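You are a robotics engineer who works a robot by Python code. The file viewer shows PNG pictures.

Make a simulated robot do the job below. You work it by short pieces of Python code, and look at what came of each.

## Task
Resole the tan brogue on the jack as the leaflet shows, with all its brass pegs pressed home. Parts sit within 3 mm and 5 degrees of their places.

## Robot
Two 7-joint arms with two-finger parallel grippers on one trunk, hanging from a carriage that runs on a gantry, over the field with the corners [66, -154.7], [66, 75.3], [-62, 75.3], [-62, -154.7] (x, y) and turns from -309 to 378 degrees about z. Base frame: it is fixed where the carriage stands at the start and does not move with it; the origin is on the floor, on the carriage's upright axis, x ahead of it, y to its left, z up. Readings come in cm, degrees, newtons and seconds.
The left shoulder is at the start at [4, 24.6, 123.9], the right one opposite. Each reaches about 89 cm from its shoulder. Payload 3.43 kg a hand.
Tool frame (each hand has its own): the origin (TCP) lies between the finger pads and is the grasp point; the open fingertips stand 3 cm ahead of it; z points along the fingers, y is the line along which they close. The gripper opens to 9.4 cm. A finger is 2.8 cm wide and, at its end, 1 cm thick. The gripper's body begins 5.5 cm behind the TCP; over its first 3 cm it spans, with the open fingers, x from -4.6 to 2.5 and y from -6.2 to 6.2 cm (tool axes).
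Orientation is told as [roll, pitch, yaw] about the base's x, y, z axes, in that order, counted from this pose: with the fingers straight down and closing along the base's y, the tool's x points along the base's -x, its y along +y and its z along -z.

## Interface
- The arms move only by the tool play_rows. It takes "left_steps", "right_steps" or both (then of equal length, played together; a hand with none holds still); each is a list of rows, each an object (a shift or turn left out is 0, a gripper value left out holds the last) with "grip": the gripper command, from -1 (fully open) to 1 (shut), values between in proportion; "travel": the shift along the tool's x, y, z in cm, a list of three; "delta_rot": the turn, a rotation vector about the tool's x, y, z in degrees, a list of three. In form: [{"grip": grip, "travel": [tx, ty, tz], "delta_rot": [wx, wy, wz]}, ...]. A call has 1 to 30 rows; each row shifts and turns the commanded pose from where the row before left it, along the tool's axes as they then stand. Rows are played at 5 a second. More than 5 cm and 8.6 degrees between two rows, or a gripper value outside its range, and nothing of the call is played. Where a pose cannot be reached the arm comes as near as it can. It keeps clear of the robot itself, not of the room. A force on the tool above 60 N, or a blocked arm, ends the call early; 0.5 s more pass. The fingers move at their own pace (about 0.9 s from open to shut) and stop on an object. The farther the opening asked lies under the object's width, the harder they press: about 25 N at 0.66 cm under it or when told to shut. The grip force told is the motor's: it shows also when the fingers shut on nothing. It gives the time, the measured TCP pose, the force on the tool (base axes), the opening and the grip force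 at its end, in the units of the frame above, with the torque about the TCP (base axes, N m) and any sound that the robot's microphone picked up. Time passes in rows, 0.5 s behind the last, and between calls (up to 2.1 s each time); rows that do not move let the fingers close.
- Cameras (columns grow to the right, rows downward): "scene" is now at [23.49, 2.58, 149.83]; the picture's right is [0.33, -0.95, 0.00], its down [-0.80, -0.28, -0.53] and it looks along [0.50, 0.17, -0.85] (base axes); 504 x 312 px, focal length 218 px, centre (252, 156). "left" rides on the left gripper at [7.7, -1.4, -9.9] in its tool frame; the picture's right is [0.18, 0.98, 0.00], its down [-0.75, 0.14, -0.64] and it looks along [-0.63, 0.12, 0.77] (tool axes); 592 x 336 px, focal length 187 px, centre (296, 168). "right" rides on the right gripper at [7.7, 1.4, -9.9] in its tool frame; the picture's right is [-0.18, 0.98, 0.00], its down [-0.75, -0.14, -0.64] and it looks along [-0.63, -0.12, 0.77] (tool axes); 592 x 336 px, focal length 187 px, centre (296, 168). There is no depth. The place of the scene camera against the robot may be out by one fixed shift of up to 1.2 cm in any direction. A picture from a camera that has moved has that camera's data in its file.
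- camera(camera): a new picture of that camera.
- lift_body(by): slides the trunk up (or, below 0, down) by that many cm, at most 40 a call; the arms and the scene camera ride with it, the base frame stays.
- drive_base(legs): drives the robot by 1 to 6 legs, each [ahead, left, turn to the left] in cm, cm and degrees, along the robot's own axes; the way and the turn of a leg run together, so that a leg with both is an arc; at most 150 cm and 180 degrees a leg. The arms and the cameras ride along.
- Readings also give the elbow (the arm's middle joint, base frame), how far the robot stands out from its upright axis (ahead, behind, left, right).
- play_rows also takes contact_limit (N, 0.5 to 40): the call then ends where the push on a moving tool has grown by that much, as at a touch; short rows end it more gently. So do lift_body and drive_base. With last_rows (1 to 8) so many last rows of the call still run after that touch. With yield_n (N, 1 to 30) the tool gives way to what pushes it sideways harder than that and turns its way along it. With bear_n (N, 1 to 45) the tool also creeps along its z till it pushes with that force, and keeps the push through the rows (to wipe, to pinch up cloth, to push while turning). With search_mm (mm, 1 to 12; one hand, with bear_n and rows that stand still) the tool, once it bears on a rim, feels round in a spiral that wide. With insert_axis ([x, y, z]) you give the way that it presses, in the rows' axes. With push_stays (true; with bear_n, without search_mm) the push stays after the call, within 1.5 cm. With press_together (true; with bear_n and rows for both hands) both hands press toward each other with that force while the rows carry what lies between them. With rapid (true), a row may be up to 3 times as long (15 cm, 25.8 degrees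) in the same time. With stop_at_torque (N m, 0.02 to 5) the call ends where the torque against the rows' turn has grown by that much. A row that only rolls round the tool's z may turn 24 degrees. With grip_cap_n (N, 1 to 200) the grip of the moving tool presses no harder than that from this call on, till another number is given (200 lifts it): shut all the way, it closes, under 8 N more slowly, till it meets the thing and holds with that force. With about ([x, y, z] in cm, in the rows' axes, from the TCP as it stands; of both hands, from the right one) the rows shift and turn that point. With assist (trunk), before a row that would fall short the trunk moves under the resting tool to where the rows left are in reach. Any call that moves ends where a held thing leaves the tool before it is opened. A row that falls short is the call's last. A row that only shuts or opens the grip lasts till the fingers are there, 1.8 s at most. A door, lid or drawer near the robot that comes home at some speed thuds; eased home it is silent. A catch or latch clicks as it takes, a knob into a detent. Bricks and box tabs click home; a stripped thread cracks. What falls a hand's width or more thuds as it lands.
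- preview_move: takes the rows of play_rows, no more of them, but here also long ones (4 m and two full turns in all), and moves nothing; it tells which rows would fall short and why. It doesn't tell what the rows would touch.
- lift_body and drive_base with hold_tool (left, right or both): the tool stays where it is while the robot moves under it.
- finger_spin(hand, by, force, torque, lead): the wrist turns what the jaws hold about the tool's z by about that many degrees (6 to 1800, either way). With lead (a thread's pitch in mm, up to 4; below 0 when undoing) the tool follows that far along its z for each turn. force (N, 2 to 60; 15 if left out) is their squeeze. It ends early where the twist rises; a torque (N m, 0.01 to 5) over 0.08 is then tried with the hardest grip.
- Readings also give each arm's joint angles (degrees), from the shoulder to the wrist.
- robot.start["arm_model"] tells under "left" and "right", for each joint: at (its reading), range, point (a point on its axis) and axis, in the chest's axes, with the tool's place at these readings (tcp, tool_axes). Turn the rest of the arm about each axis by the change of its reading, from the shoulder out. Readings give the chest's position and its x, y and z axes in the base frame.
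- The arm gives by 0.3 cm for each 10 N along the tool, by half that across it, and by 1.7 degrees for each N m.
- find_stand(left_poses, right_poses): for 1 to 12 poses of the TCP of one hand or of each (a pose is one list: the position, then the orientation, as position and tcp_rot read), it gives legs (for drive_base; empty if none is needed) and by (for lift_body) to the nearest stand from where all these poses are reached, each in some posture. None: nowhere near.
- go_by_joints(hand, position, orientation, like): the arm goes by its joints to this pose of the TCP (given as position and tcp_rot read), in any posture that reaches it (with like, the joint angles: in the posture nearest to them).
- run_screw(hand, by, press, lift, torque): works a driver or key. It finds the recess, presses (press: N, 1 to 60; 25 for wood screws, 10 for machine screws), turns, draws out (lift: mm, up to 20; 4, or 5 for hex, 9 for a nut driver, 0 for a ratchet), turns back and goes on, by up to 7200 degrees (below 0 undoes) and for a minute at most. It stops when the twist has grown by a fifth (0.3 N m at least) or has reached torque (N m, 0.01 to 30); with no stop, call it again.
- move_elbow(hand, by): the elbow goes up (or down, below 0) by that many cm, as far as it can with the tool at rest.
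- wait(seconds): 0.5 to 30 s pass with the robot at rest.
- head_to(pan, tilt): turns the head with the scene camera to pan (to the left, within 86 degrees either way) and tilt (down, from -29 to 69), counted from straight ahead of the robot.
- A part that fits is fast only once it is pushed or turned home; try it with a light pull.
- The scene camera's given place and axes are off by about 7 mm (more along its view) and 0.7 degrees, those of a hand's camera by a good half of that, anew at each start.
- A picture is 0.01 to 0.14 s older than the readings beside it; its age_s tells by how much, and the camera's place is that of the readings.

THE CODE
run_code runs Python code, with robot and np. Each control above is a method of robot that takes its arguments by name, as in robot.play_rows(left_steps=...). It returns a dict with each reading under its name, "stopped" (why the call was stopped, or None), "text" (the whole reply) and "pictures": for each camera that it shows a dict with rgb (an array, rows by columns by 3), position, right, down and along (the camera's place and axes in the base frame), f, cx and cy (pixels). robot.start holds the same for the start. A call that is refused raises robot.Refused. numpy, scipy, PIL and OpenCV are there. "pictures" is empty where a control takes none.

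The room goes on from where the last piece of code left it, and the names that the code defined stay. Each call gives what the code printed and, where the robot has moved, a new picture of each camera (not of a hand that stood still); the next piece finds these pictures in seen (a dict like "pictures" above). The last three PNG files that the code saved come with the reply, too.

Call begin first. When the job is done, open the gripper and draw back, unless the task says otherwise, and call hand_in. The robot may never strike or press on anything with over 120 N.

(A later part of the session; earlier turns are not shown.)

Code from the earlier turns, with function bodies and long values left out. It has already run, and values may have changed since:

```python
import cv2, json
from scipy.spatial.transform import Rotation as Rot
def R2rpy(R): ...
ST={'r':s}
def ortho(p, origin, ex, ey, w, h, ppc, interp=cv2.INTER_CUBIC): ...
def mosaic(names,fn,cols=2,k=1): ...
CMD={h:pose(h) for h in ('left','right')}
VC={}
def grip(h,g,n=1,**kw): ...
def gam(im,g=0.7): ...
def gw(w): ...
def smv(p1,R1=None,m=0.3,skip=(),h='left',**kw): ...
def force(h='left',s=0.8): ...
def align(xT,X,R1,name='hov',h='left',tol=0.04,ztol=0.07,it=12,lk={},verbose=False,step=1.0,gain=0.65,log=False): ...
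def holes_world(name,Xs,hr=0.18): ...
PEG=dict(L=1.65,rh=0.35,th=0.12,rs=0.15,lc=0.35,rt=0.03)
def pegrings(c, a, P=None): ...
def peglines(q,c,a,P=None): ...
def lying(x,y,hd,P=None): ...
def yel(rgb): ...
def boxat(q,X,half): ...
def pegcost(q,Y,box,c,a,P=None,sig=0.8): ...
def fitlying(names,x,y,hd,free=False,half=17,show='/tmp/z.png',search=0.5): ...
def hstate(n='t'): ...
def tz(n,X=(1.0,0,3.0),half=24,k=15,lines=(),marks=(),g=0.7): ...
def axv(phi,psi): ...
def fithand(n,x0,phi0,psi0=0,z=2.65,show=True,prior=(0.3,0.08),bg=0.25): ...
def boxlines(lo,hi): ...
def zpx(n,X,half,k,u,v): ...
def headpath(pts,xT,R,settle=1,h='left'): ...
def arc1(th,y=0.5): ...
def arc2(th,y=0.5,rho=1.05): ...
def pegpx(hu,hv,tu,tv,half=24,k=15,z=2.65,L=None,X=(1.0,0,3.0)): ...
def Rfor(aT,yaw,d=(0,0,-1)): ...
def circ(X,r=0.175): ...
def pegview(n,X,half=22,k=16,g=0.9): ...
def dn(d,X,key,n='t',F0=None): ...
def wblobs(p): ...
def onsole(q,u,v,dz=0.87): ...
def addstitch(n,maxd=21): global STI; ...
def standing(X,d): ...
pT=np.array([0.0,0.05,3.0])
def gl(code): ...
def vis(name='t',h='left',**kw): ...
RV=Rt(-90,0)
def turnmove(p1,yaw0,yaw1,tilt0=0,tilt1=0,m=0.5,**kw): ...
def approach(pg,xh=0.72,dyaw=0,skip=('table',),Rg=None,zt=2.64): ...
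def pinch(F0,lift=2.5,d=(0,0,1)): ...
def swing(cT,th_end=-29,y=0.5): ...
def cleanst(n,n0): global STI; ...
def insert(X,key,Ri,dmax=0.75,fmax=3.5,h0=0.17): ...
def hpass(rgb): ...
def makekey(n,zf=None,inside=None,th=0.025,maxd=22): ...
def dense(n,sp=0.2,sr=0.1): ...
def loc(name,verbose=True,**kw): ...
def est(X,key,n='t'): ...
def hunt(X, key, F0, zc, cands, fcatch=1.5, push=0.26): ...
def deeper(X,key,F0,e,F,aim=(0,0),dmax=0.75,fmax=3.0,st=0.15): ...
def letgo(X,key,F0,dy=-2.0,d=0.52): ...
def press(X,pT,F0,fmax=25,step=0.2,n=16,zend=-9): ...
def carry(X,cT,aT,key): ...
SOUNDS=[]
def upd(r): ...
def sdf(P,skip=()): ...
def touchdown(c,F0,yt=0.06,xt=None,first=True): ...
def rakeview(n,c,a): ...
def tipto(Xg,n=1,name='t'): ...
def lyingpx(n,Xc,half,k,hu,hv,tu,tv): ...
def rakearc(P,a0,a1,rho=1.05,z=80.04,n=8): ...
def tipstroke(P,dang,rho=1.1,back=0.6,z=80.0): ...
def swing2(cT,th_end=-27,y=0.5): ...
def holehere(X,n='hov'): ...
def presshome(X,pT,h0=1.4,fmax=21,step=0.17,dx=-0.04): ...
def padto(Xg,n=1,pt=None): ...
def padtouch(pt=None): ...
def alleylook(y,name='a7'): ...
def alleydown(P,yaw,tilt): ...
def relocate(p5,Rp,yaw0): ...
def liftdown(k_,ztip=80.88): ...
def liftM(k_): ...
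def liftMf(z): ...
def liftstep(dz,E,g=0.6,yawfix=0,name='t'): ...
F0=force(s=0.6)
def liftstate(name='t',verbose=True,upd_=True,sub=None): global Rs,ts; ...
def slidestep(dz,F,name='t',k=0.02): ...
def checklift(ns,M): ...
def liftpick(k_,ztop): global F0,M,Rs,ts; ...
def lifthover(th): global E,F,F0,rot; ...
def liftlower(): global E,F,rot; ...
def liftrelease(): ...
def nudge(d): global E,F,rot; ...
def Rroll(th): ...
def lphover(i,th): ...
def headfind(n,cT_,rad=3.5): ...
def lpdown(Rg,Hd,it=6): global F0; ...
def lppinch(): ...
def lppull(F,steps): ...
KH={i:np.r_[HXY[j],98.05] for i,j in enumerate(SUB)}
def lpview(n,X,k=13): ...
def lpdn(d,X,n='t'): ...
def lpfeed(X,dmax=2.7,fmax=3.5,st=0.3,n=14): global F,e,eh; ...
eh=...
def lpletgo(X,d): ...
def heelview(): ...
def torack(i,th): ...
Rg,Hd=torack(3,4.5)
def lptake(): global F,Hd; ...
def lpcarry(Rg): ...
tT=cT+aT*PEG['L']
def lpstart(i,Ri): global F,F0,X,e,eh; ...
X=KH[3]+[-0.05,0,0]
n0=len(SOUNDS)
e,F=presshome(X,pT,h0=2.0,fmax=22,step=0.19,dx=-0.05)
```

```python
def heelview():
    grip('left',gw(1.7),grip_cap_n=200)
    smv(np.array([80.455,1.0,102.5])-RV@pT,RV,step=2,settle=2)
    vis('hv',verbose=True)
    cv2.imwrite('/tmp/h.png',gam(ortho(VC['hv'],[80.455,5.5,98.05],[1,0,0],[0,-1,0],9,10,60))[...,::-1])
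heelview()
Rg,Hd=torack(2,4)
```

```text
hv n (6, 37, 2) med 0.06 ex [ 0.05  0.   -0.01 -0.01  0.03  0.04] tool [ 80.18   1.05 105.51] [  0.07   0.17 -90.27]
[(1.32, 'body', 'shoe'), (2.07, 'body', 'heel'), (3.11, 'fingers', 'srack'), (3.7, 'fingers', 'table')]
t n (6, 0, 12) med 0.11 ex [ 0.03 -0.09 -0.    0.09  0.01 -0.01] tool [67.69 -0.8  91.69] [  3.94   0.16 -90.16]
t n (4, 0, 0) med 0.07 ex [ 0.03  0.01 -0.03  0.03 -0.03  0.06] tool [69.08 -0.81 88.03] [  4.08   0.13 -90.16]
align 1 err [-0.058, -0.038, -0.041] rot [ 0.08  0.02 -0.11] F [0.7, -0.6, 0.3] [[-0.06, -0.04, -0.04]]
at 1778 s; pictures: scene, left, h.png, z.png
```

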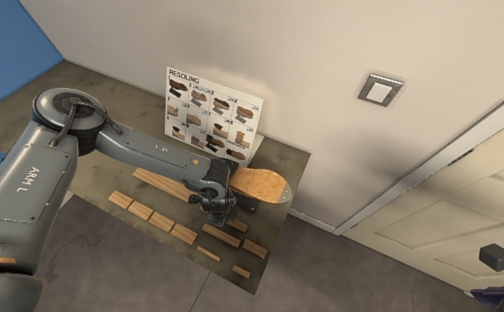

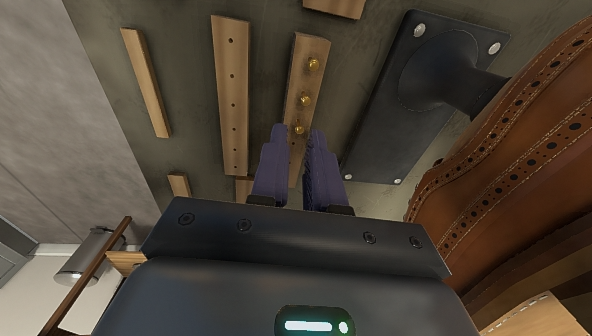

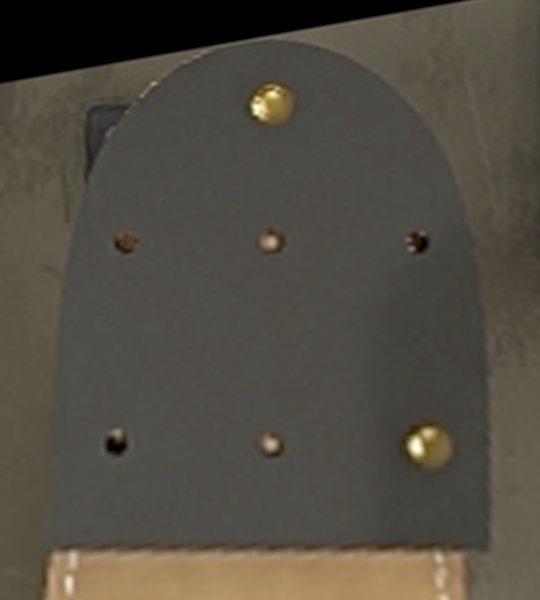

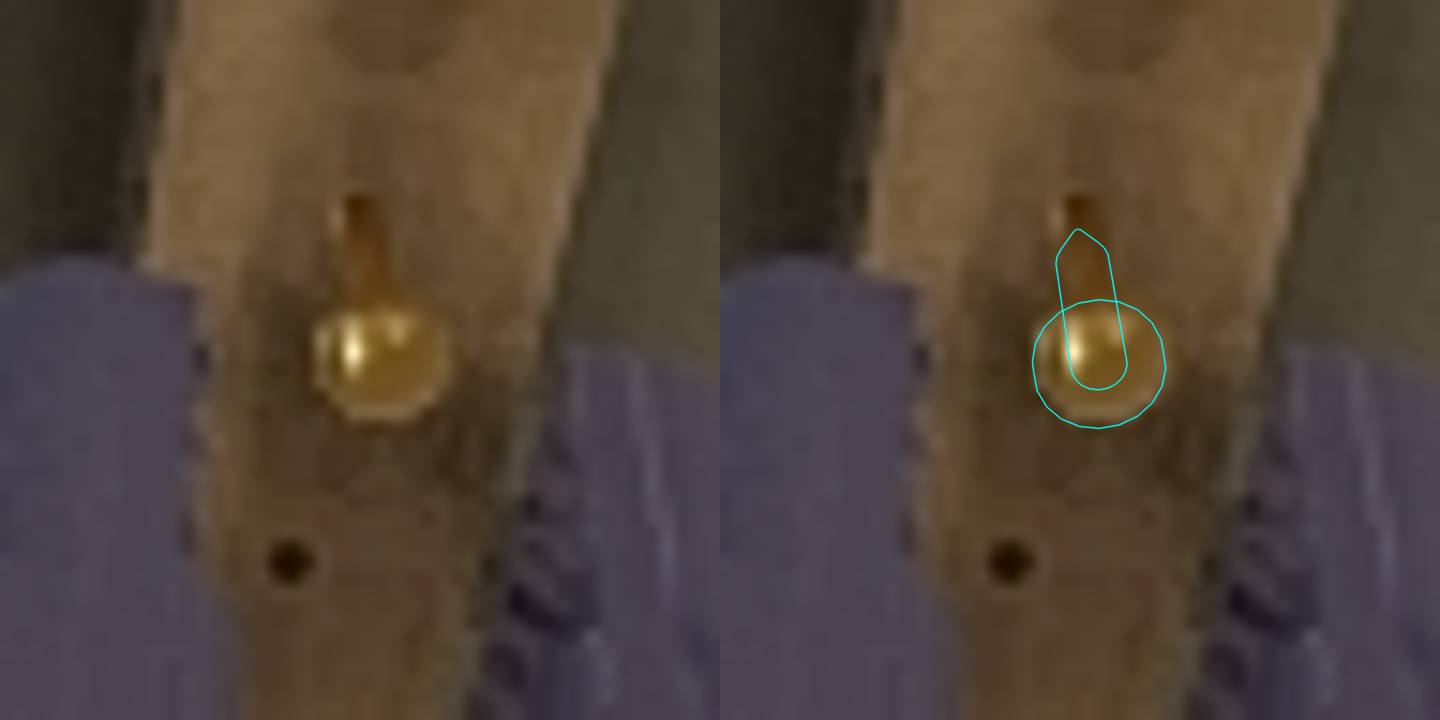

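```python
cg=lptake()
assert 0.5<ST['r']['left_grip_width']<0.75 and np.linalg.norm(F)<2
r=grip('left',gw(0.1),grip_cap_n=13);print(r['left_grip_width'],r['left_grasp_force'])
lpcarry(Rg)
```

```text
head here [69.28 -0.12 84.38] 0.10968582130118282
head-aim [0.094, -0.223, 0.064] 0.14 [ 0.   0.8 -0.2]
head-aim [0.077, 0.047, 0.08] 0.12 [0.4 0.1 0.4]
head-aim [0.026, -0.052, 0.075] 0.12 [-0.3  0.1 -0.1]
head-aim [0.017, -0.063, 0.09] 0.12 [ 0.8 -0.1  0. ]
head-aim [0.056, 0.048, 0.091] 0.13 [ 0.9  0.8 -0.6]
head-aim [0.062, 0.054, 0.083] 0.13 [-0.7 -0.3 -0.7]
1.13 0.1
0.61 6.2 None [ 0.38  0.   -0.43]
[-0.0, -0.06, 0.28] F [0.0, 0.2, -0.4] w 0.66 6.4 
[-0.06, -0.1, 0.74] F [0.7, 0.0, -1.7] w 0.66 6.7 
[-0.06, -0.11, 1.02] F [-0.1, -0.2, -0.5] w 0.66 6.1 
[-0.06, -0.12, 1.51] F [0.1, -0.1, -0.4] w 0.66 6.4 
[-0.04, -0.1, 1.92] F [-0.1, -0.1, -0.3] w 0.66 6.2 
[0.07, -0.05, 2.32] F [-0.2, 0.1, -0.2] w 0.66 6.1 
[-0.04, -0.09, 2.79] F [0.1, 0.2, -0.0] w 0.66 6.1 
[-0.05, -0.09, 3.51] F [0.1, -0.2, -0.2] w 0.66 6.2 
0.6 11.5
0.6 12.1
t n (6, 55, 0) med 0.06 ex [ 0.01 -0.01  0.02 -0.04  0.01 -0.05] tool [ 81.3    5.12 105.56] [  3.88   0.05 -90.22]
[[-0.072, 0.019], [-0.003, 0.008], [0.012, -0.002], None, [0.008, 0.014]]
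at 1797 s; pictures: scene, left, h.png, z.png
```

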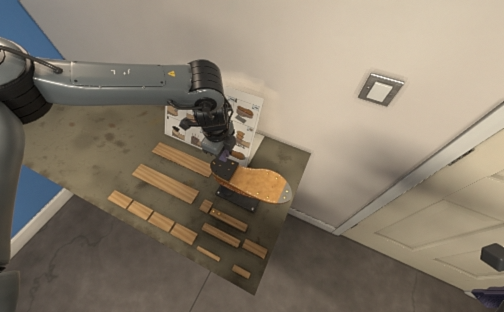

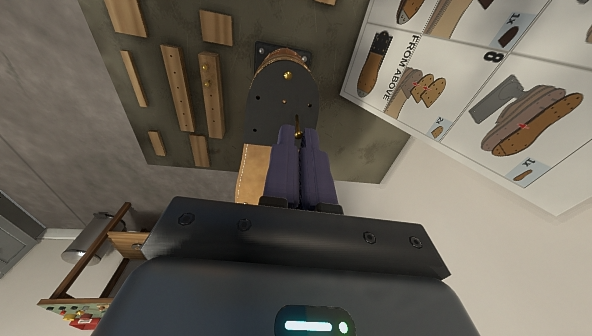

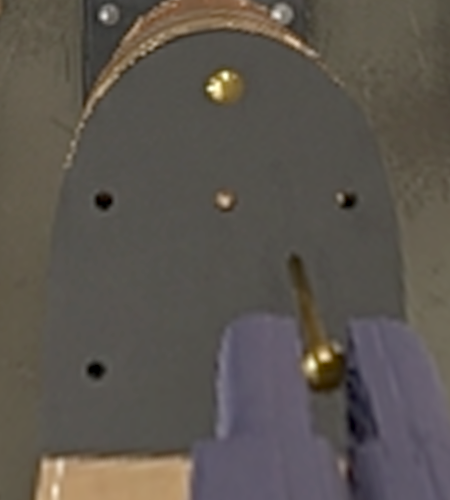

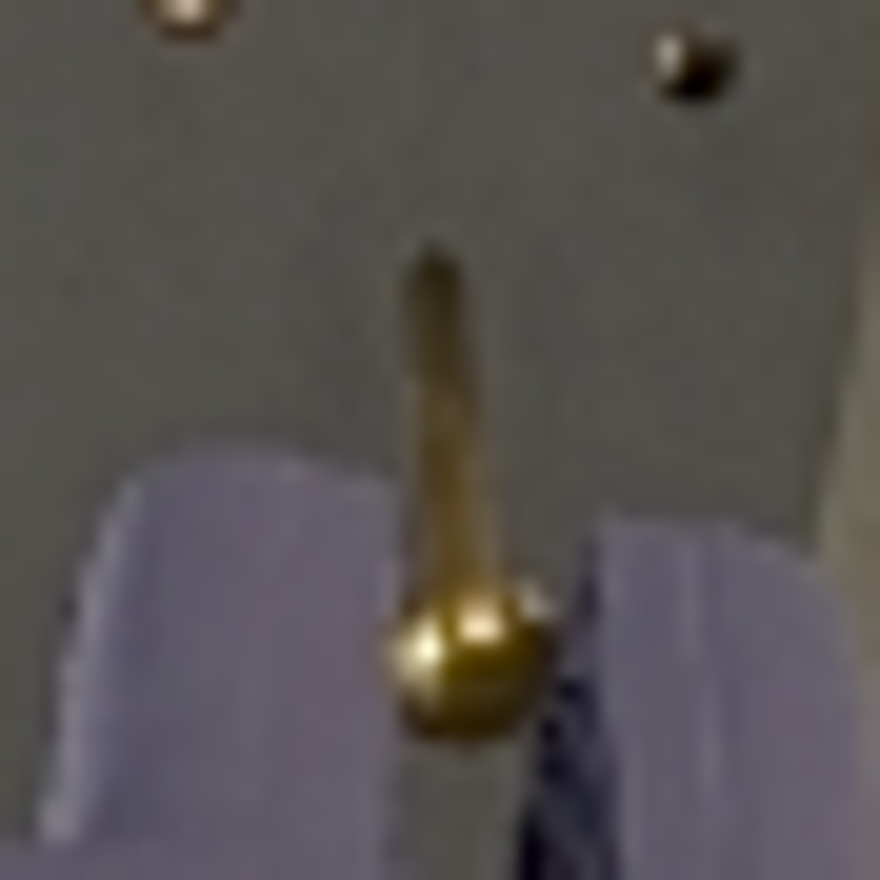

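```python
cT,aT=pegpx(470,660,430,245,half=22,k=20,z=cg[2],X=(0.8,0,4.5));tT=cT+aT*PEG['L']
print('axis in world',(CMD['left'][1]@aT).round(3))
Ri=Rfor(aT,-90);print(R2rpy(Ri))
Ri=Rot.from_rotvec(0.6*Rot.from_matrix(Ri@Rg.T).as_rotvec()).as_matrix()@Rg
lpstart(4,Ri)
```

```text
head [0.908, 0.027, 2.533] phi 90.4 psi -2.3 tip [0.879, -0.12, 6.25]
axis in world [ 0.03 -0.01 -1.  ]
[  2.27   0.44 -89.99]
hole offset [-0.02 -0.    0.  ]
align 1 err [-0.005, -0.023, 0.061] rot [-0.11  0.01 -0.18] F [-0.3, -0.5, 0.3] [[-0.01, -0.02, 0.06]]
tip [0.02, -0.13, -0.26] head [-0.03, -0.11] F [0.3, -0.1, -0.1] w 0.6  
tip [0.01, -0.13, -0.56] head [-0.04, -0.11] F [0.6, 0.2, 0.1] w 0.6
at 1802 s; pictures: scene, left, z.png
```

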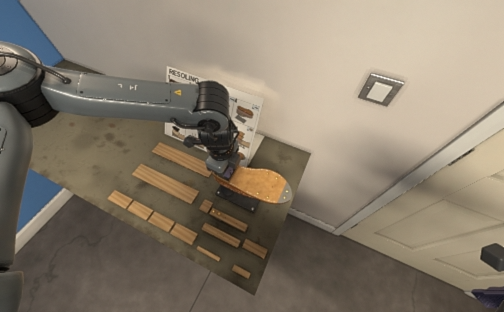

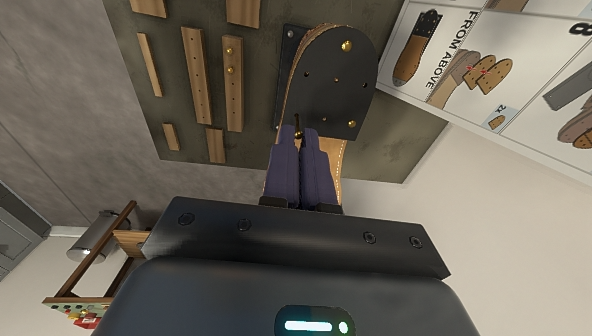

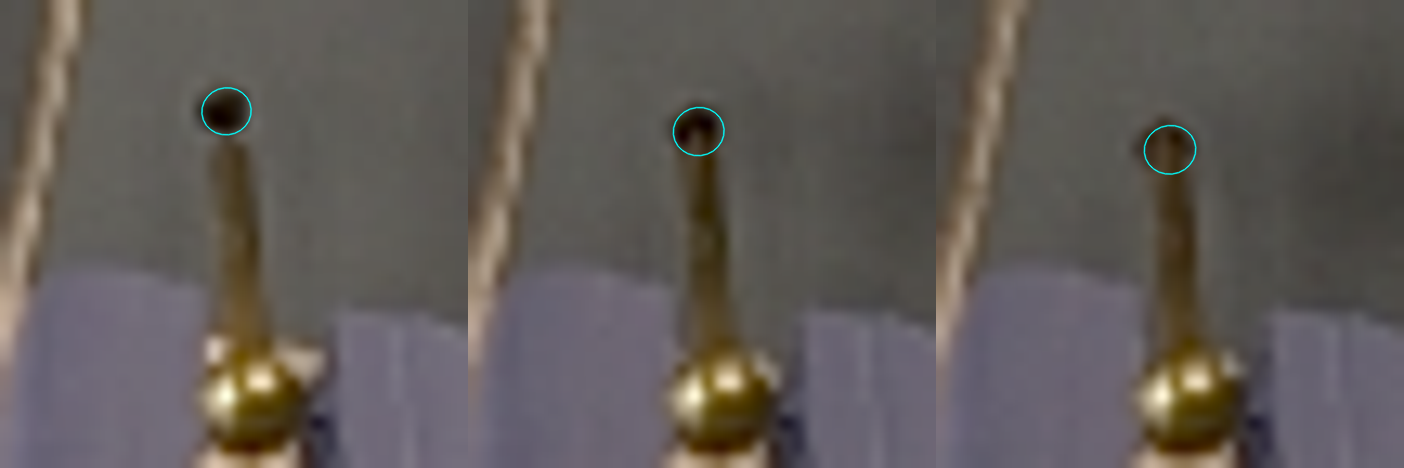

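```python
lpfeed(X,dmax=1.25,fmax=3,st=0.3)
if e[2]<-1.1:
    lpfeed(X,dmax=2.3,fmax=6.5,st=0.2)
    lpletgo(X,-e[2])
```

```text
tip [-0.03, -0.04, -0.86] head [-0.08, -0.02] F [0.0, -0.2, 0.0] w 0.6  
tip [0.07, -0.0, -1.17] head [0.02, 0.02] F [0.1, 0.1, 0.2] w 0.6  
tip [0.08, -0.08, -1.17] head [0.04, -0.07] F [-0.6, 0.5, 0.3] w 0.6  
tip [0.04, -0.02, -1.33] head [-0.01, -0.0] F [0.1, 0.0, 1.0] w 0.6  
tip [0.1, 0.04, -1.5] head [0.05, 0.06] F [-0.5, -0.4, 2.9] w 0.6  
tip [0.11, 0.04, -1.52] head [0.06, 0.06] F [0.2, -0.1, 4.4] w 0.6  
tip [0.16, 0.07, -1.77] head [0.11, 0.09] F [-0.3, 0.1, 4.1] w 0.6  
tip [0.13, -0.04, -2.01] head [0.08, -0.02] F [-0.1, 0.3, 3.7] w 0.6  
tip [0.02, 0.0, -2.17] head [-0.03, 0.02] F [0.3, -0.3, 3.8] w 0.6  
tip [-0.01, -0.0, -2.2] head [-0.07, 0.01] F [0.6, 0.5, 4.5] w 0.6  
tip [-0.0, -0.01, -2.27] head [-0.06, 0.01] F [0.5, 0.5, 6.1] w 0.6  
1.72 [-0.19 -0.52 -0.28]
t n (6, 32, 6) med 0.09 ex [-0.08 -0.06 -0.05 -0.04 -0.07  0.03] tool [ 77.62   1.04 104.46] [  0.27  -0.03 -90.15]
at 1815 s; pictures: scene, left, z.png
```

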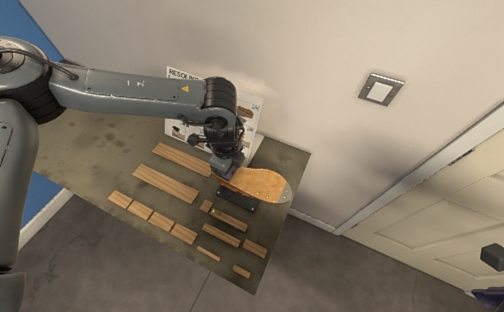

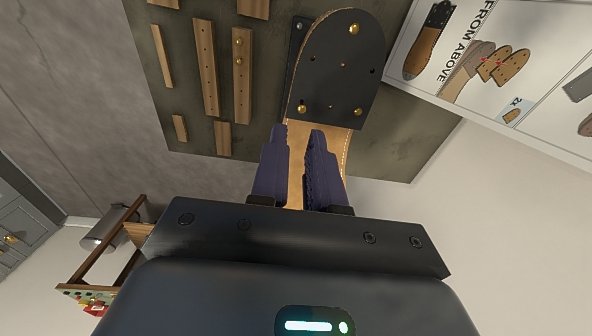

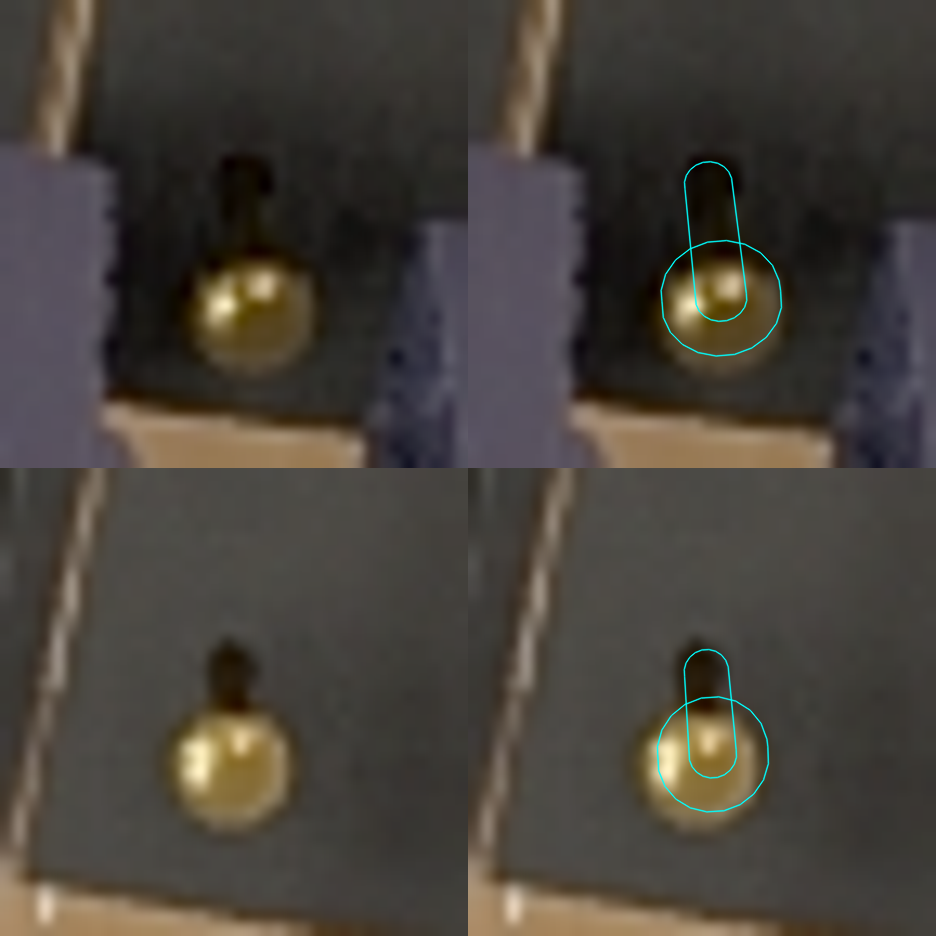

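```python
X=KH[4]+[-0.04,0,0]
n0=len(SOUNDS)
e,F=presshome(X,pT,h0=2.0,fmax=22,step=0.19,dx=-0.05)
print(SOUNDS[n0:])
assert e[2]<0.2 and any('snap' in s for _,s in SOUNDS[n0:])
heelview()
Rg,Hd=torack(1,3)
```

```text
align 3 err [-0.016, 0.009, -0.023] rot [-0.05 -0.19 -0.11] F [-0.5, -0.7, 0.0] 
tips-hole [0.02, 0.05, 1.77] F [-0.3, -0.5, -0.5]  
tips-hole [0.1, 0.05, 1.7] F [-0.5, 0.4, 5.5]  
tips-hole [0.11, -0.04, 1.65] F [0.1, 1.4, 8.2]  
tips-hole [0.1, 0.0, 1.6] F [-0.7, 0.7, 10.3]  
tips-hole [0.18, 0.05, 1.49] F [-1.5, 0.3, 14.2]  
tips-hole [0.05, 0.03, 1.22] F [-0.3, 1.1, 11.3]  
tips-hole [0.08, 0.01, 1.05] F [-0.6, 1.6, 10.9]  
tips-hole [0.12, 0.07, 0.85] F [-1.5, 0.8, 11.1]  
tips-hole [0.07, 0.03, 0.77] F [-0.3, 1.6, 10.2]  
tips-hole [0.05, 0.08, 0.36] F [0.4, 0.7, 9.2]  
  ** 1826.6 heard: snap
tips-hole [0.06, 0.06, 0.28] F [-0.4, 1.2, 11.2]  ['heard: snap']
tips-hole [0.04, 0.05, 0.13] F [0.5, 1.5, 12.2]  
tips-hole [0.05, 0.05, 0.1] F [-0.4, 1.7, 15.2]  
tips-hole [0.05, 0.04, 0.09] F [-1.4, 2.3, 20.0]  
tips-hole [0.07, 0.05, 0.07] F [-2.7, 2.1, 23.1]  
[(1826.6, 'heard: snap')]
hv n (6, 38, 3) med 0.09 ex [-0.   -0.05  0.11 -0.01 -0.01  0.06] tool [ 80.37   0.91 105.46] [ -0.39   0.18 -89.68]
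[(1.5, 'body', 'shoe'), (1.9, 'body', 'heel'), (3.12, 'fingers', 'srack'), (3.73, 'fingers', 'table')]
t n (6, 0, 5) med 0.08 ex [-0.02 -0.03 -0.    0.06 -0.07 -0.09] tool [67.56  1.46 92.09] [  2.68   0.09 -90.2 ]
t n (4, 0, 0) med 0.02 ex [ 0.04 -0.   -0.01 -0.   -0.03 -0.01] tool [69.02  1.36 88.18] [  2.65  -0.01 -90.07]
align 3 err [0.001, 0.01, -0.111] rot [0.24 0.04 0.29] F [-0.9, 0.1, -0.9] [[-0.05, -0.03, -0.2], [0.08, 0.04, -0.02], [0.0, 0.01, -0.11]]
at 1840 s; pictures: scene, left, h.png, z.png
```

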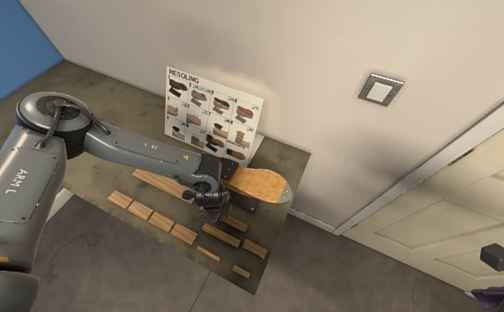

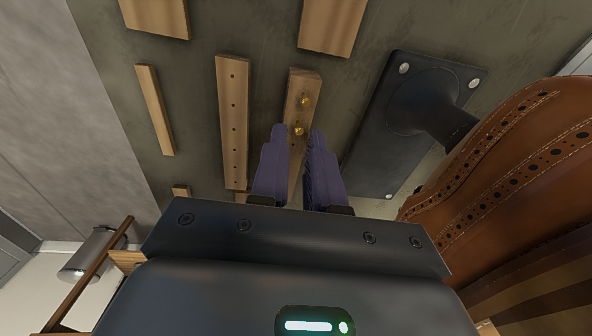

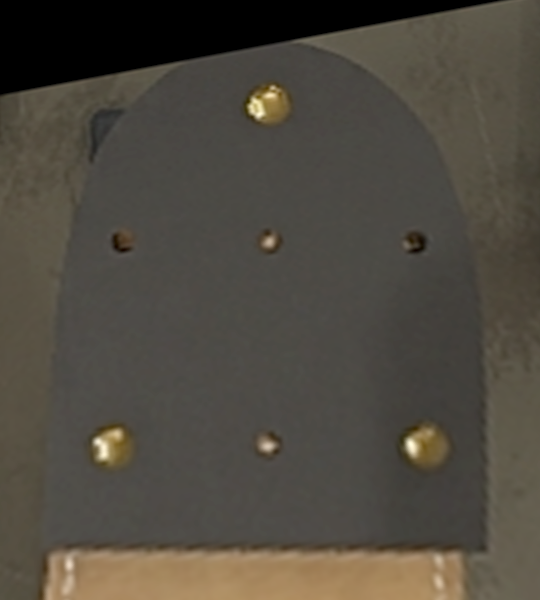

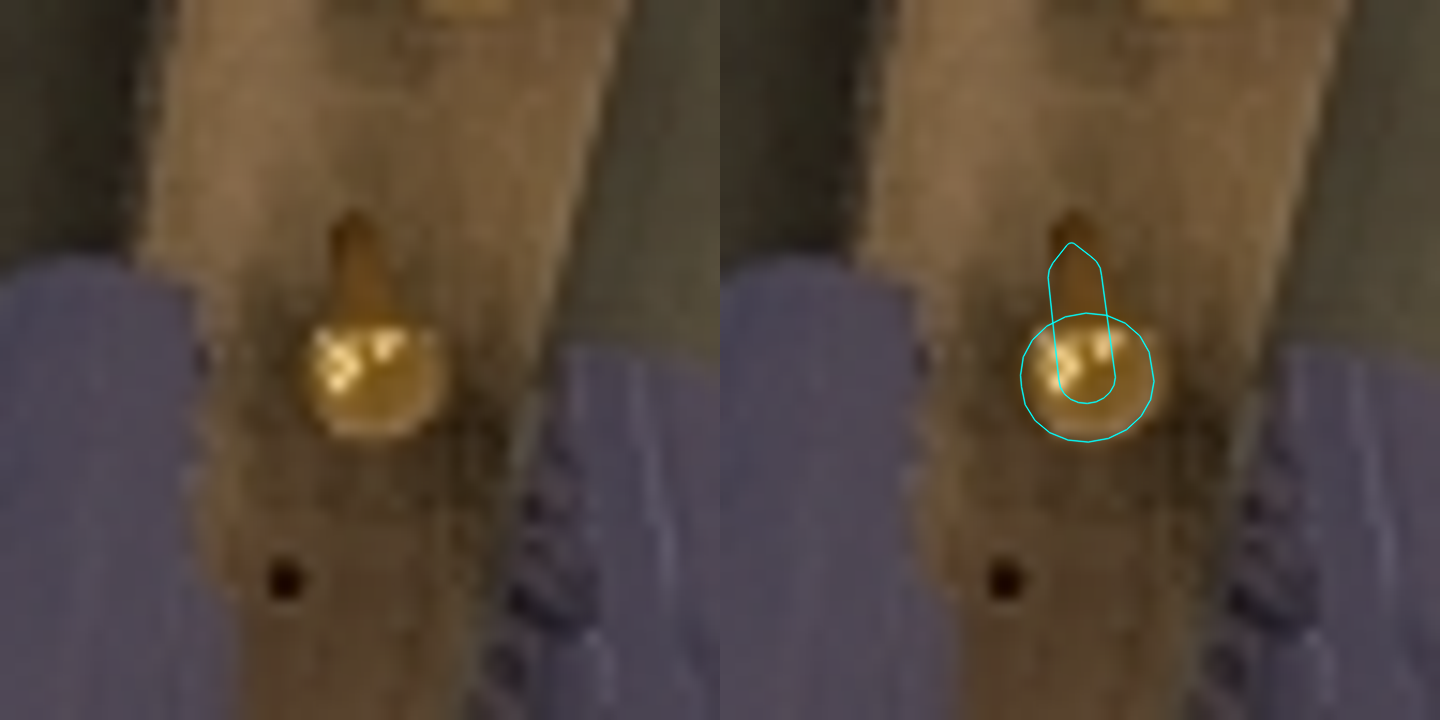

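```python
cg=lptake()
assert 0.5<ST['r']['left_grip_width']<0.75 and np.linalg.norm(F)<2
r=grip('left',gw(0.1),grip_cap_n=13);print(r['left_grip_width'],r['left_grasp_force'])
lpcarry(Rg)
```

```text
head here [69.28  2.19 84.38] 0.11482281392095517
head-aim [-0.027, -0.056, -0.003] 0.12 [ 0.4 -0.1  1.2]
head-aim [-0.039, -0.055, 0.015] 0.13 [-1.1 -0.6 -0.6]
head-aim [-0.028, -0.068, 0.021] 0.12 [-0.   0.   0.6]
head-aim [-0.016, -0.064, 0.136] 0.12 [-0.   1.1  0.4]
head-aim [-0.055, -0.057, 0.05] 0.11 [-0.3 -0.4 -0.4]
head-aim [0.06, 0.012, 0.034] 0.12 [-0.6 -0.2 -0.8]
1.11 0.0
0.66 6.0 None [ 0.41 -0.14  0.15]
[0.05, -0.01, 0.25] F [-0.1, 0.0, 0.1] w 0.66 5.9 
[0.05, 0.02, 0.67] F [-0.2, -0.2, -0.0] w 0.66 6.4 
[0.06, 0.02, 1.01] F [-0.1, -0.1, 0.7] w 0.66 6.6 
[-0.03, -0.04, 1.52] F [-0.5, -0.5, 0.3] w 0.66 6.8 
[-0.02, 0.06, 1.74] F [0.0, -0.4, 0.8] w 0.66 6.6 
[0.03, -0.02, 2.13] F [-0.3, 0.0, 0.3] w 0.66 6.3 
[-0.04, 0.0, 2.69] F [-0.6, -0.2, 0.2] w 0.66 5.5 
[-0.13, -0.01, 3.32] F [-0.6, -0.1, 0.3] w 0.66 6.5 
0.64 12.2
0.64 11.5
t n (6, 56, 0) med 0.07 ex [-0.01  0.01 -0.03  0.01  0.07 -0.07] tool [ 81.42   5.19 105.62] [  3.06   0.12 -89.76]
[[-0.08, 0.015], [0.003, 0.014], [0.015, 0.013], None, [-0.089, 0.042]]
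at 1859 s; pictures: scene, left, h.png, z.png
```

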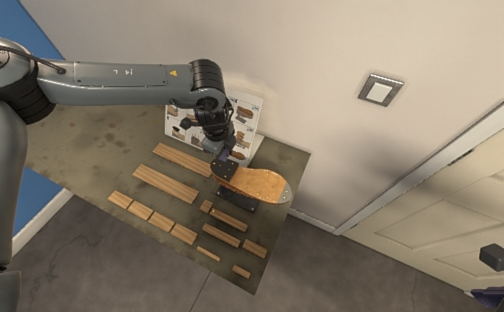

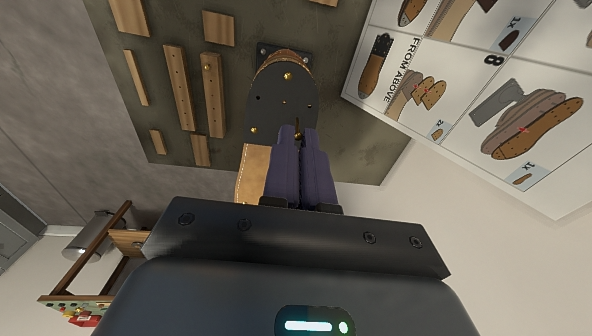

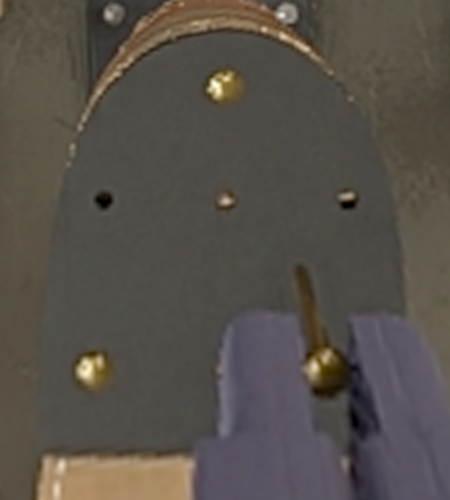

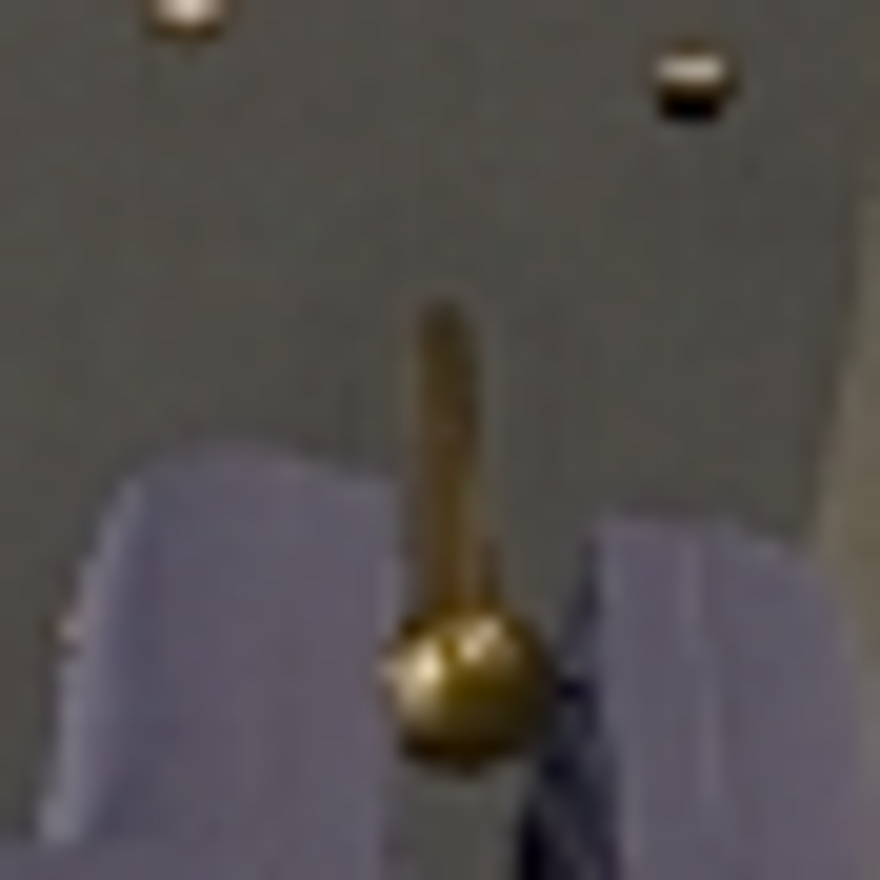

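```python
cT,aT=pegpx(467,685,441,297,half=22,k=20,z=cg[2],X=(0.8,0,4.5));tT=cT+aT*PEG['L']
print('axis in world',(CMD['left'][1]@aT).round(3))
Ri=Rfor(aT,-90);print(R2rpy(Ri))
Ri=Rot.from_rotvec(0.6*Rot.from_matrix(Ri@Rg.T).as_rotvec()).as_matrix()@Rg
lpstart(1,Ri)
```

```text
head [0.828, 0.031, 2.484] phi 92.5 psi -0.9 tip [0.664, -0.03, 6.2]
axis in world [ 0.04 -0.04 -1.  ]
[  0.93   2.52 -89.98]
hole offset [ 0.02 -0.02  0.  ]
align 9 err [0.052, 0.03, -0.006] rot [-0.03  0.    0.22] F [-0.5, 0.6, 0.2] [[0.01, 0.07, 0.05], [0.07, -0.03, -0.05], [-0.02, -0.07, 0.06], [-0.06, 0.02, 0.06], [-0.06, 0.02, 0.06], [-0.01, -0.03, -0.1], [-0.02, -0.02, -0.11], [-0.09, 0.09, -0.01], [0.05, 0.03, -0.01]]
tip [0.14, -0.12, -0.2] head [0.08, -0.06] F [-0.2, 0.3, 0.1] w 0.64  
tip [-0.03, 0.0, -0.35] head [-0.09, 0.07] F [-0.2, 0.1, 0.1] w 0.64
at 1866 s; pictures: scene, left, z.png
```

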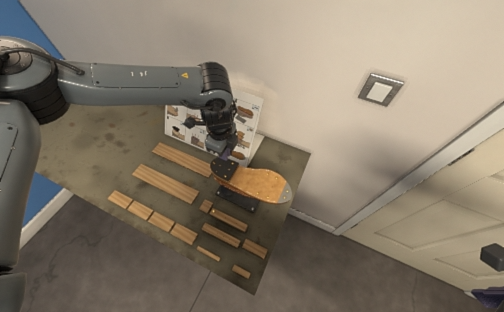

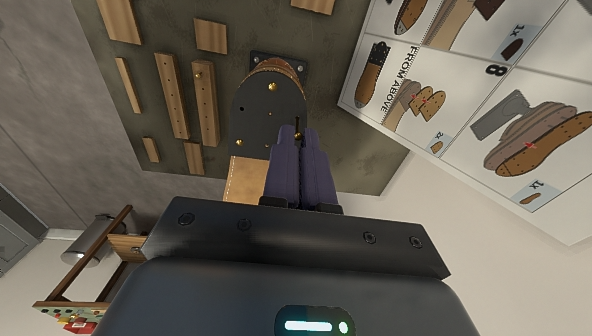

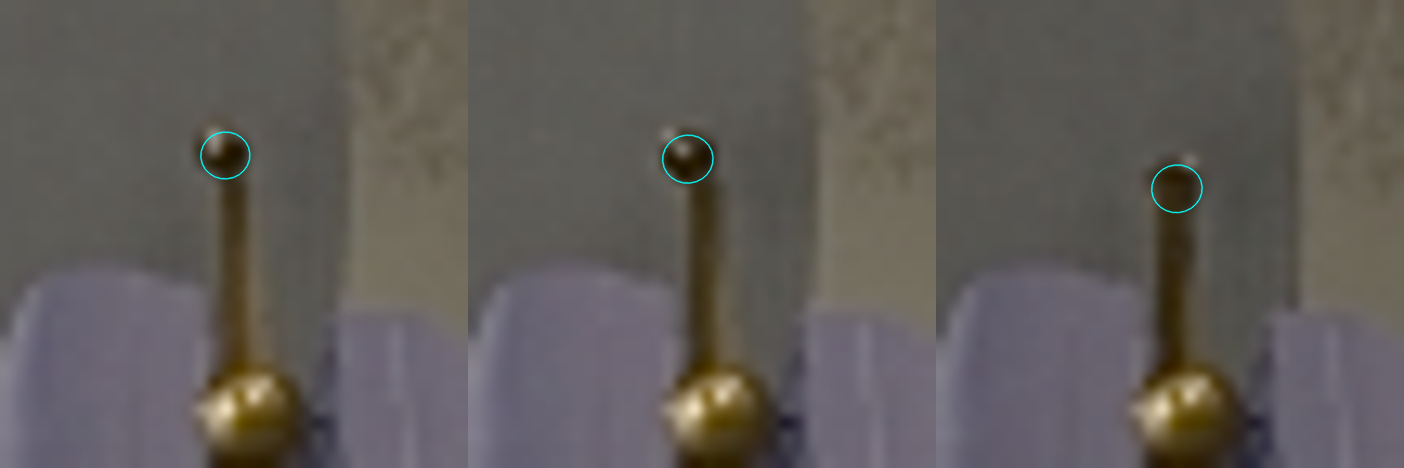

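```python
lpfeed(X,dmax=1.25,fmax=2.5,st=0.28)
if e[2]<-1.1:
    lpfeed(X,dmax=2.3,fmax=6.5,st=0.2)
    lpletgo(X,-e[2])
```

```text
tip [0.08, -0.06, -0.67] head [0.03, 0.01] F [-0.4, 0.3, -0.1] w 0.64  
tip [0.1, -0.07, -0.97] head [0.05, -0.0] F [-0.2, 0.3, 0.1] w 0.64  
tip [0.08, -0.07, -1.28] head [0.02, -0.01] F [-0.4, 0.3, -0.1] w 0.64  
tip [0.05, -0.1, -1.41] head [-0.01, -0.04] F [0.2, 0.2, 2.3] w 0.64  
tip [0.09, -0.1, -1.53] head [0.04, -0.04] F [-0.3, 0.2, 4.3] w 0.64  
tip [0.0, -0.08, -1.81] head [-0.05, -0.01] F [0.1, -0.1, 3.8] w 0.64  
tip [0.07, -0.02, -2.03] head [0.02, 0.05] F [-0.2, 0.0, 3.7] w 0.64  
tip [0.07, -0.03, -2.15] head [0.01, 0.04] F [-0.3, 0.2, 4.6] w 0.64  
tip [0.15, -0.03, -2.21] head [0.09, 0.03] F [-0.9, 0.4, 6.1] w 0.64  
tip [0.1, -0.05, -2.26] head [0.04, 0.02] F [-0.5, -0.2, 6.5] w 0.64  
1.73 [-0.47 -0.45 -0.09]
t n (6, 53, 0) med 0.07 ex [ 0.01 -0.04 -0.02 -0.08  0.05 -0.04] tool [ 82.87   4.29 104.45] [  0.14   0.2  -89.72]
at 1879 s; pictures: scene, left, z.png
```

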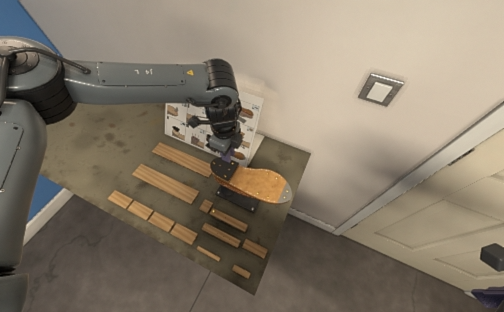

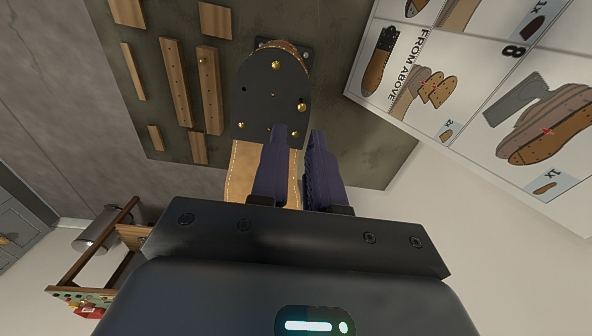

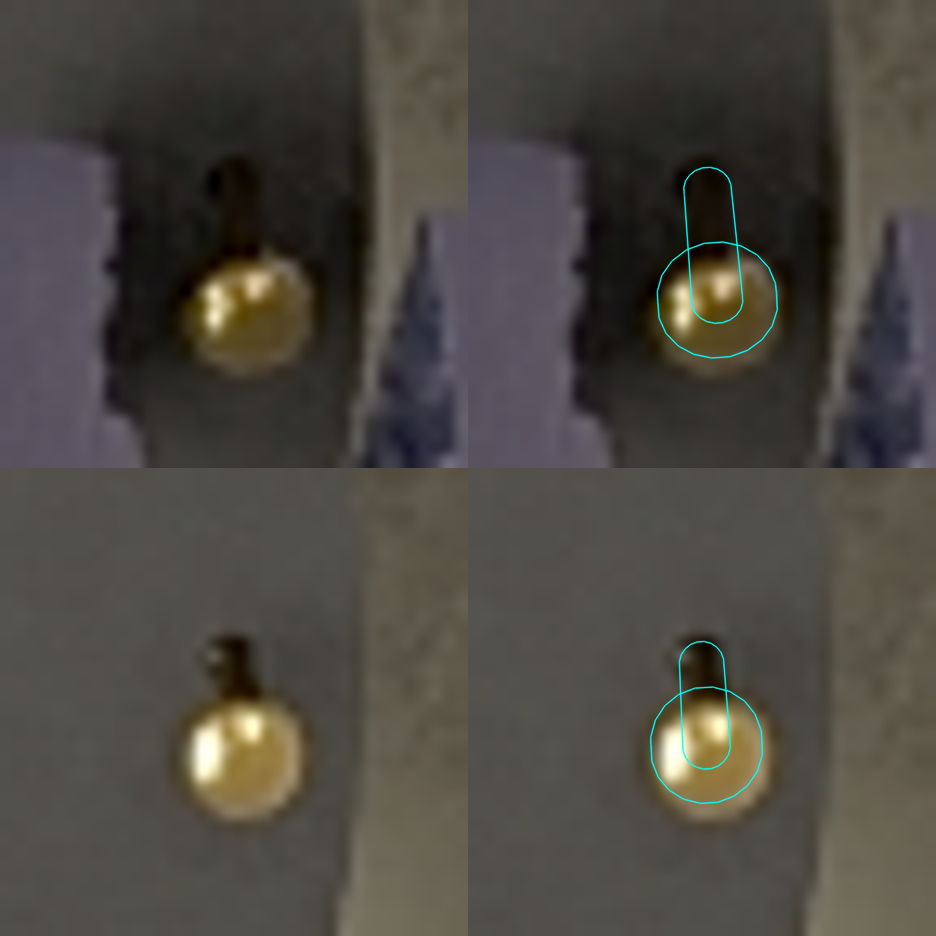

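```python
X=KH[1]+[-0.01,0,0]
n0=len(SOUNDS)
e,F=presshome(X,pT,h0=2.0,fmax=22,step=0.19,dx=-0.06)
print(SOUNDS[n0:])
assert e[2]<0.2 and any('snap' in s for _,s in SOUNDS[n0:])
heelview()
Rg,Hd=torack(0,3)
```

```text
align 2 err [0.047, -0.009, 0.007] rot [-0.05  0.34  0.18] F [-0.6, -0.2, -0.6] 
tips-hole [-0.05, 0.08, 1.69] F [0.0, 0.3, 0.1]  
tips-hole [-0.02, 0.04, 1.69] F [-0.3, 1.2, 3.4]  
tips-hole [-0.0, 0.03, 1.68] F [-0.2, 1.2, 6.8]  
tips-hole [-0.01, 0.08, 1.61] F [-0.8, 1.0, 9.6]  
tips-hole [0.05, 0.09, 1.55] F [-1.7, 0.8, 12.3]  
tips-hole [0.05, 0.05, 1.5] F [-1.4, 1.8, 14.5]  
tips-hole [-0.01, 0.05, 1.13] F [-1.2, 2.0, 11.0]  
tips-hole [0.01, 0.07, 1.04] F [-3.1, 1.2, 12.4]  
tips-hole [0.02, 0.09, 0.75] F [-2.6, 1.4, 12.4]  
tips-hole [-0.0, 0.1, 0.56] F [-2.2, 1.0, 11.9]  
tips-hole [0.0, 0.09, 0.36] F [-2.2, 1.1, 11.2]  
  ** 1890.4 heard: snap
tips-hole [-0.03, 0.1, 0.22] F [-2.4, 1.3, 11.0]  ['heard: snap']
tips-hole [-0.05, 0.09, 0.12] F [-3.2, 1.2, 13.6]  
tips-hole [-0.04, 0.08, 0.11] F [-5.4, 2.3, 18.5]  
tips-hole [-0.02, 0.08, 0.1] F [-5.2, 3.6, 22.4]  
[(1890.4, 'heard: snap')]
hv n (6, 39, 1) med 0.07 ex [-0.03 -0.01 -0.   -0.02  0.07 -0.02] tool [ 80.53   1.08 105.25] [ -0.04   0.06 -90.29]
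[(1.6, 'body', 'shoe'), (1.86, 'body', 'heel'), (3.15, 'fingers', 'srack'), (3.65, 'fingers', 'toe')]
t n (6, 0, 2) med 0.08 ex [-0.01  0.02  0.08  0.01 -0.17 -0.06] tool [67.44  3.6  91.87] [  3.14  -0.03 -90.35]
t n (4, 0, 0) med 0.03 ex [-0.06 -0.   -0.03  0.04  0.04 -0.06] tool [69.12  3.7  88.06] [  2.98  -0.01 -90.31]
align 2 err [-0.006, -0.071, -0.05] rot [-0.11 -0.13  0.19] F [0.0, 0.2, 0.0] [[0.16, 0.01, 0.15], [-0.01, -0.07, -0.05]]
at 1902 s; pictures: scene, left, h.png, z.png
```

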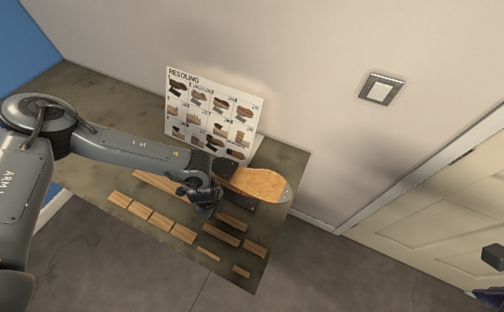

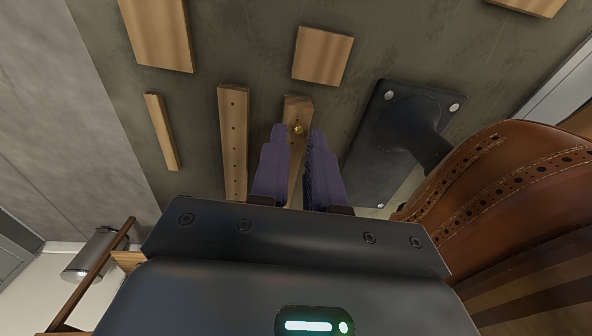

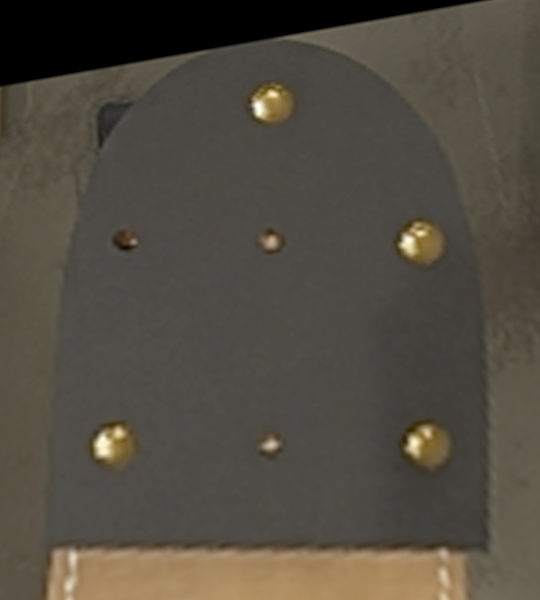

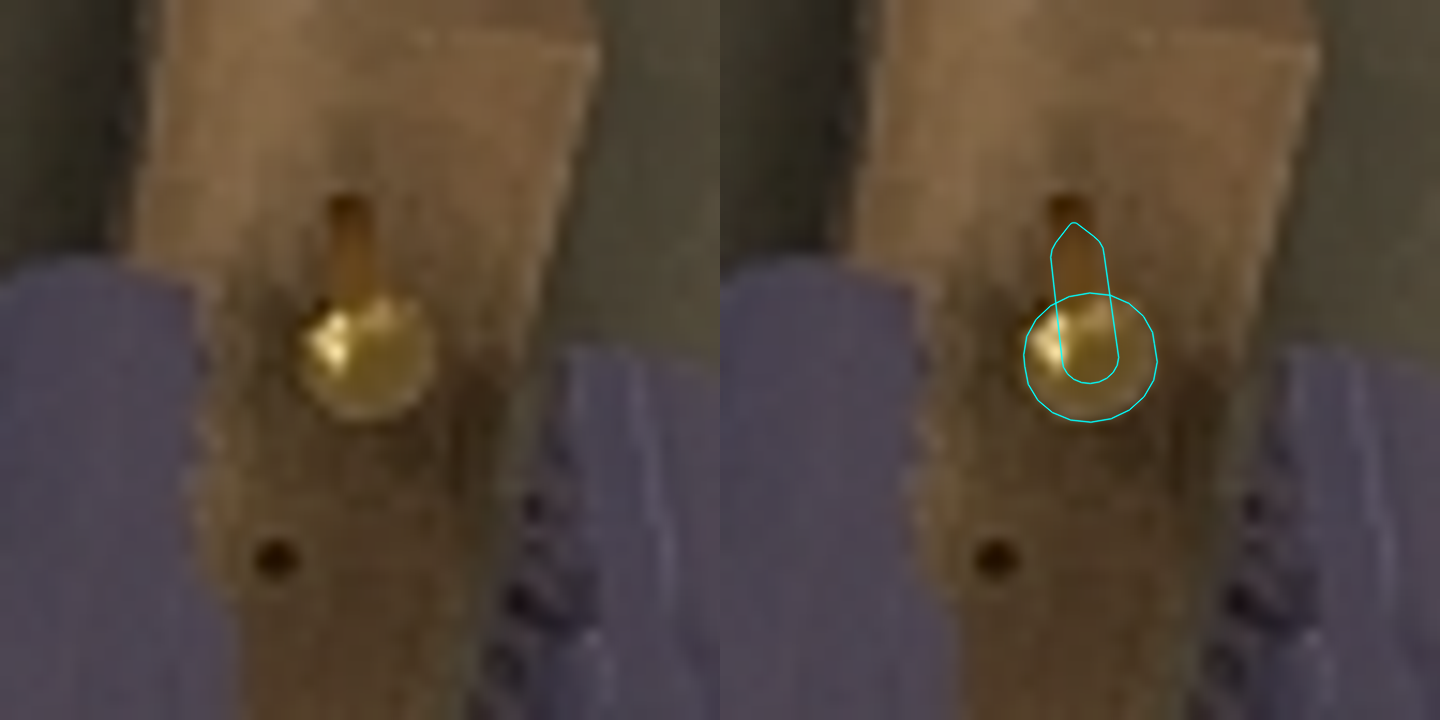

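```python
cg=lptake()
assert 0.5<ST['r']['left_grip_width']<0.75 and np.linalg.norm(F)<2
r=grip('left',gw(0.1),grip_cap_n=13);print(r['left_grip_width'],r['left_grasp_force'])
lpcarry(Rg)
```

```text
head here [69.24  4.59 84.38] 0.10328181968893857
head-aim [-0.03, 0.069, -0.013] 0.11 [ 0.2 -0.8  0. ]
head-aim [-0.041, -0.078, 0.053] 0.12 [ 0.5 -0.8 -0.2]
head-aim [-0.011, 0.028, 0.033] 0.1 [-0.2  0.  -0.1]
1.2 0.0
0.63 6.1 None [ 1.12 -0.36  0.25]
[0.02, 0.03, 0.22] F [1.1, -0.3, -0.5] w 0.63 5.6 
[0.1, 0.08, 0.64] F [0.4, -0.4, 0.4] w 0.63 5.8 
[0.11, 0.07, 0.99] F [0.3, -0.2, 0.3] w 0.63 5.5 
[0.08, 0.05, 1.46] F [0.2, -0.3, 0.5] w 0.63 5.8 
[0.14, 0.09, 1.77] F [-0.6, -0.3, 0.6] w 0.63 6.3 
[0.11, 0.07, 2.14] F [0.4, -0.1, 0.5] w 0.63 5.5 
[0.06, -0.06, 2.64] F [-0.2, -0.0, 0.3] w 0.63 6.0 
[0.05, -0.07, 3.35] F [-0.1, -0.5, 0.3] w 0.63 6.1 
0.62 11.7
0.62 11.1
t n (6, 55, 0) med 0.06 ex [-0.07  0.03 -0.07  0.    0.1   0.03] tool [ 81.4    5.07 105.68] [  2.87  -0.05 -89.81]
[[-0.039, 0.021], [0.034, 0.022], [0.058, 0.015], None, [-0.068, 0.027]]
at 1921 s; pictures: scene, left, h.png, z.png
```

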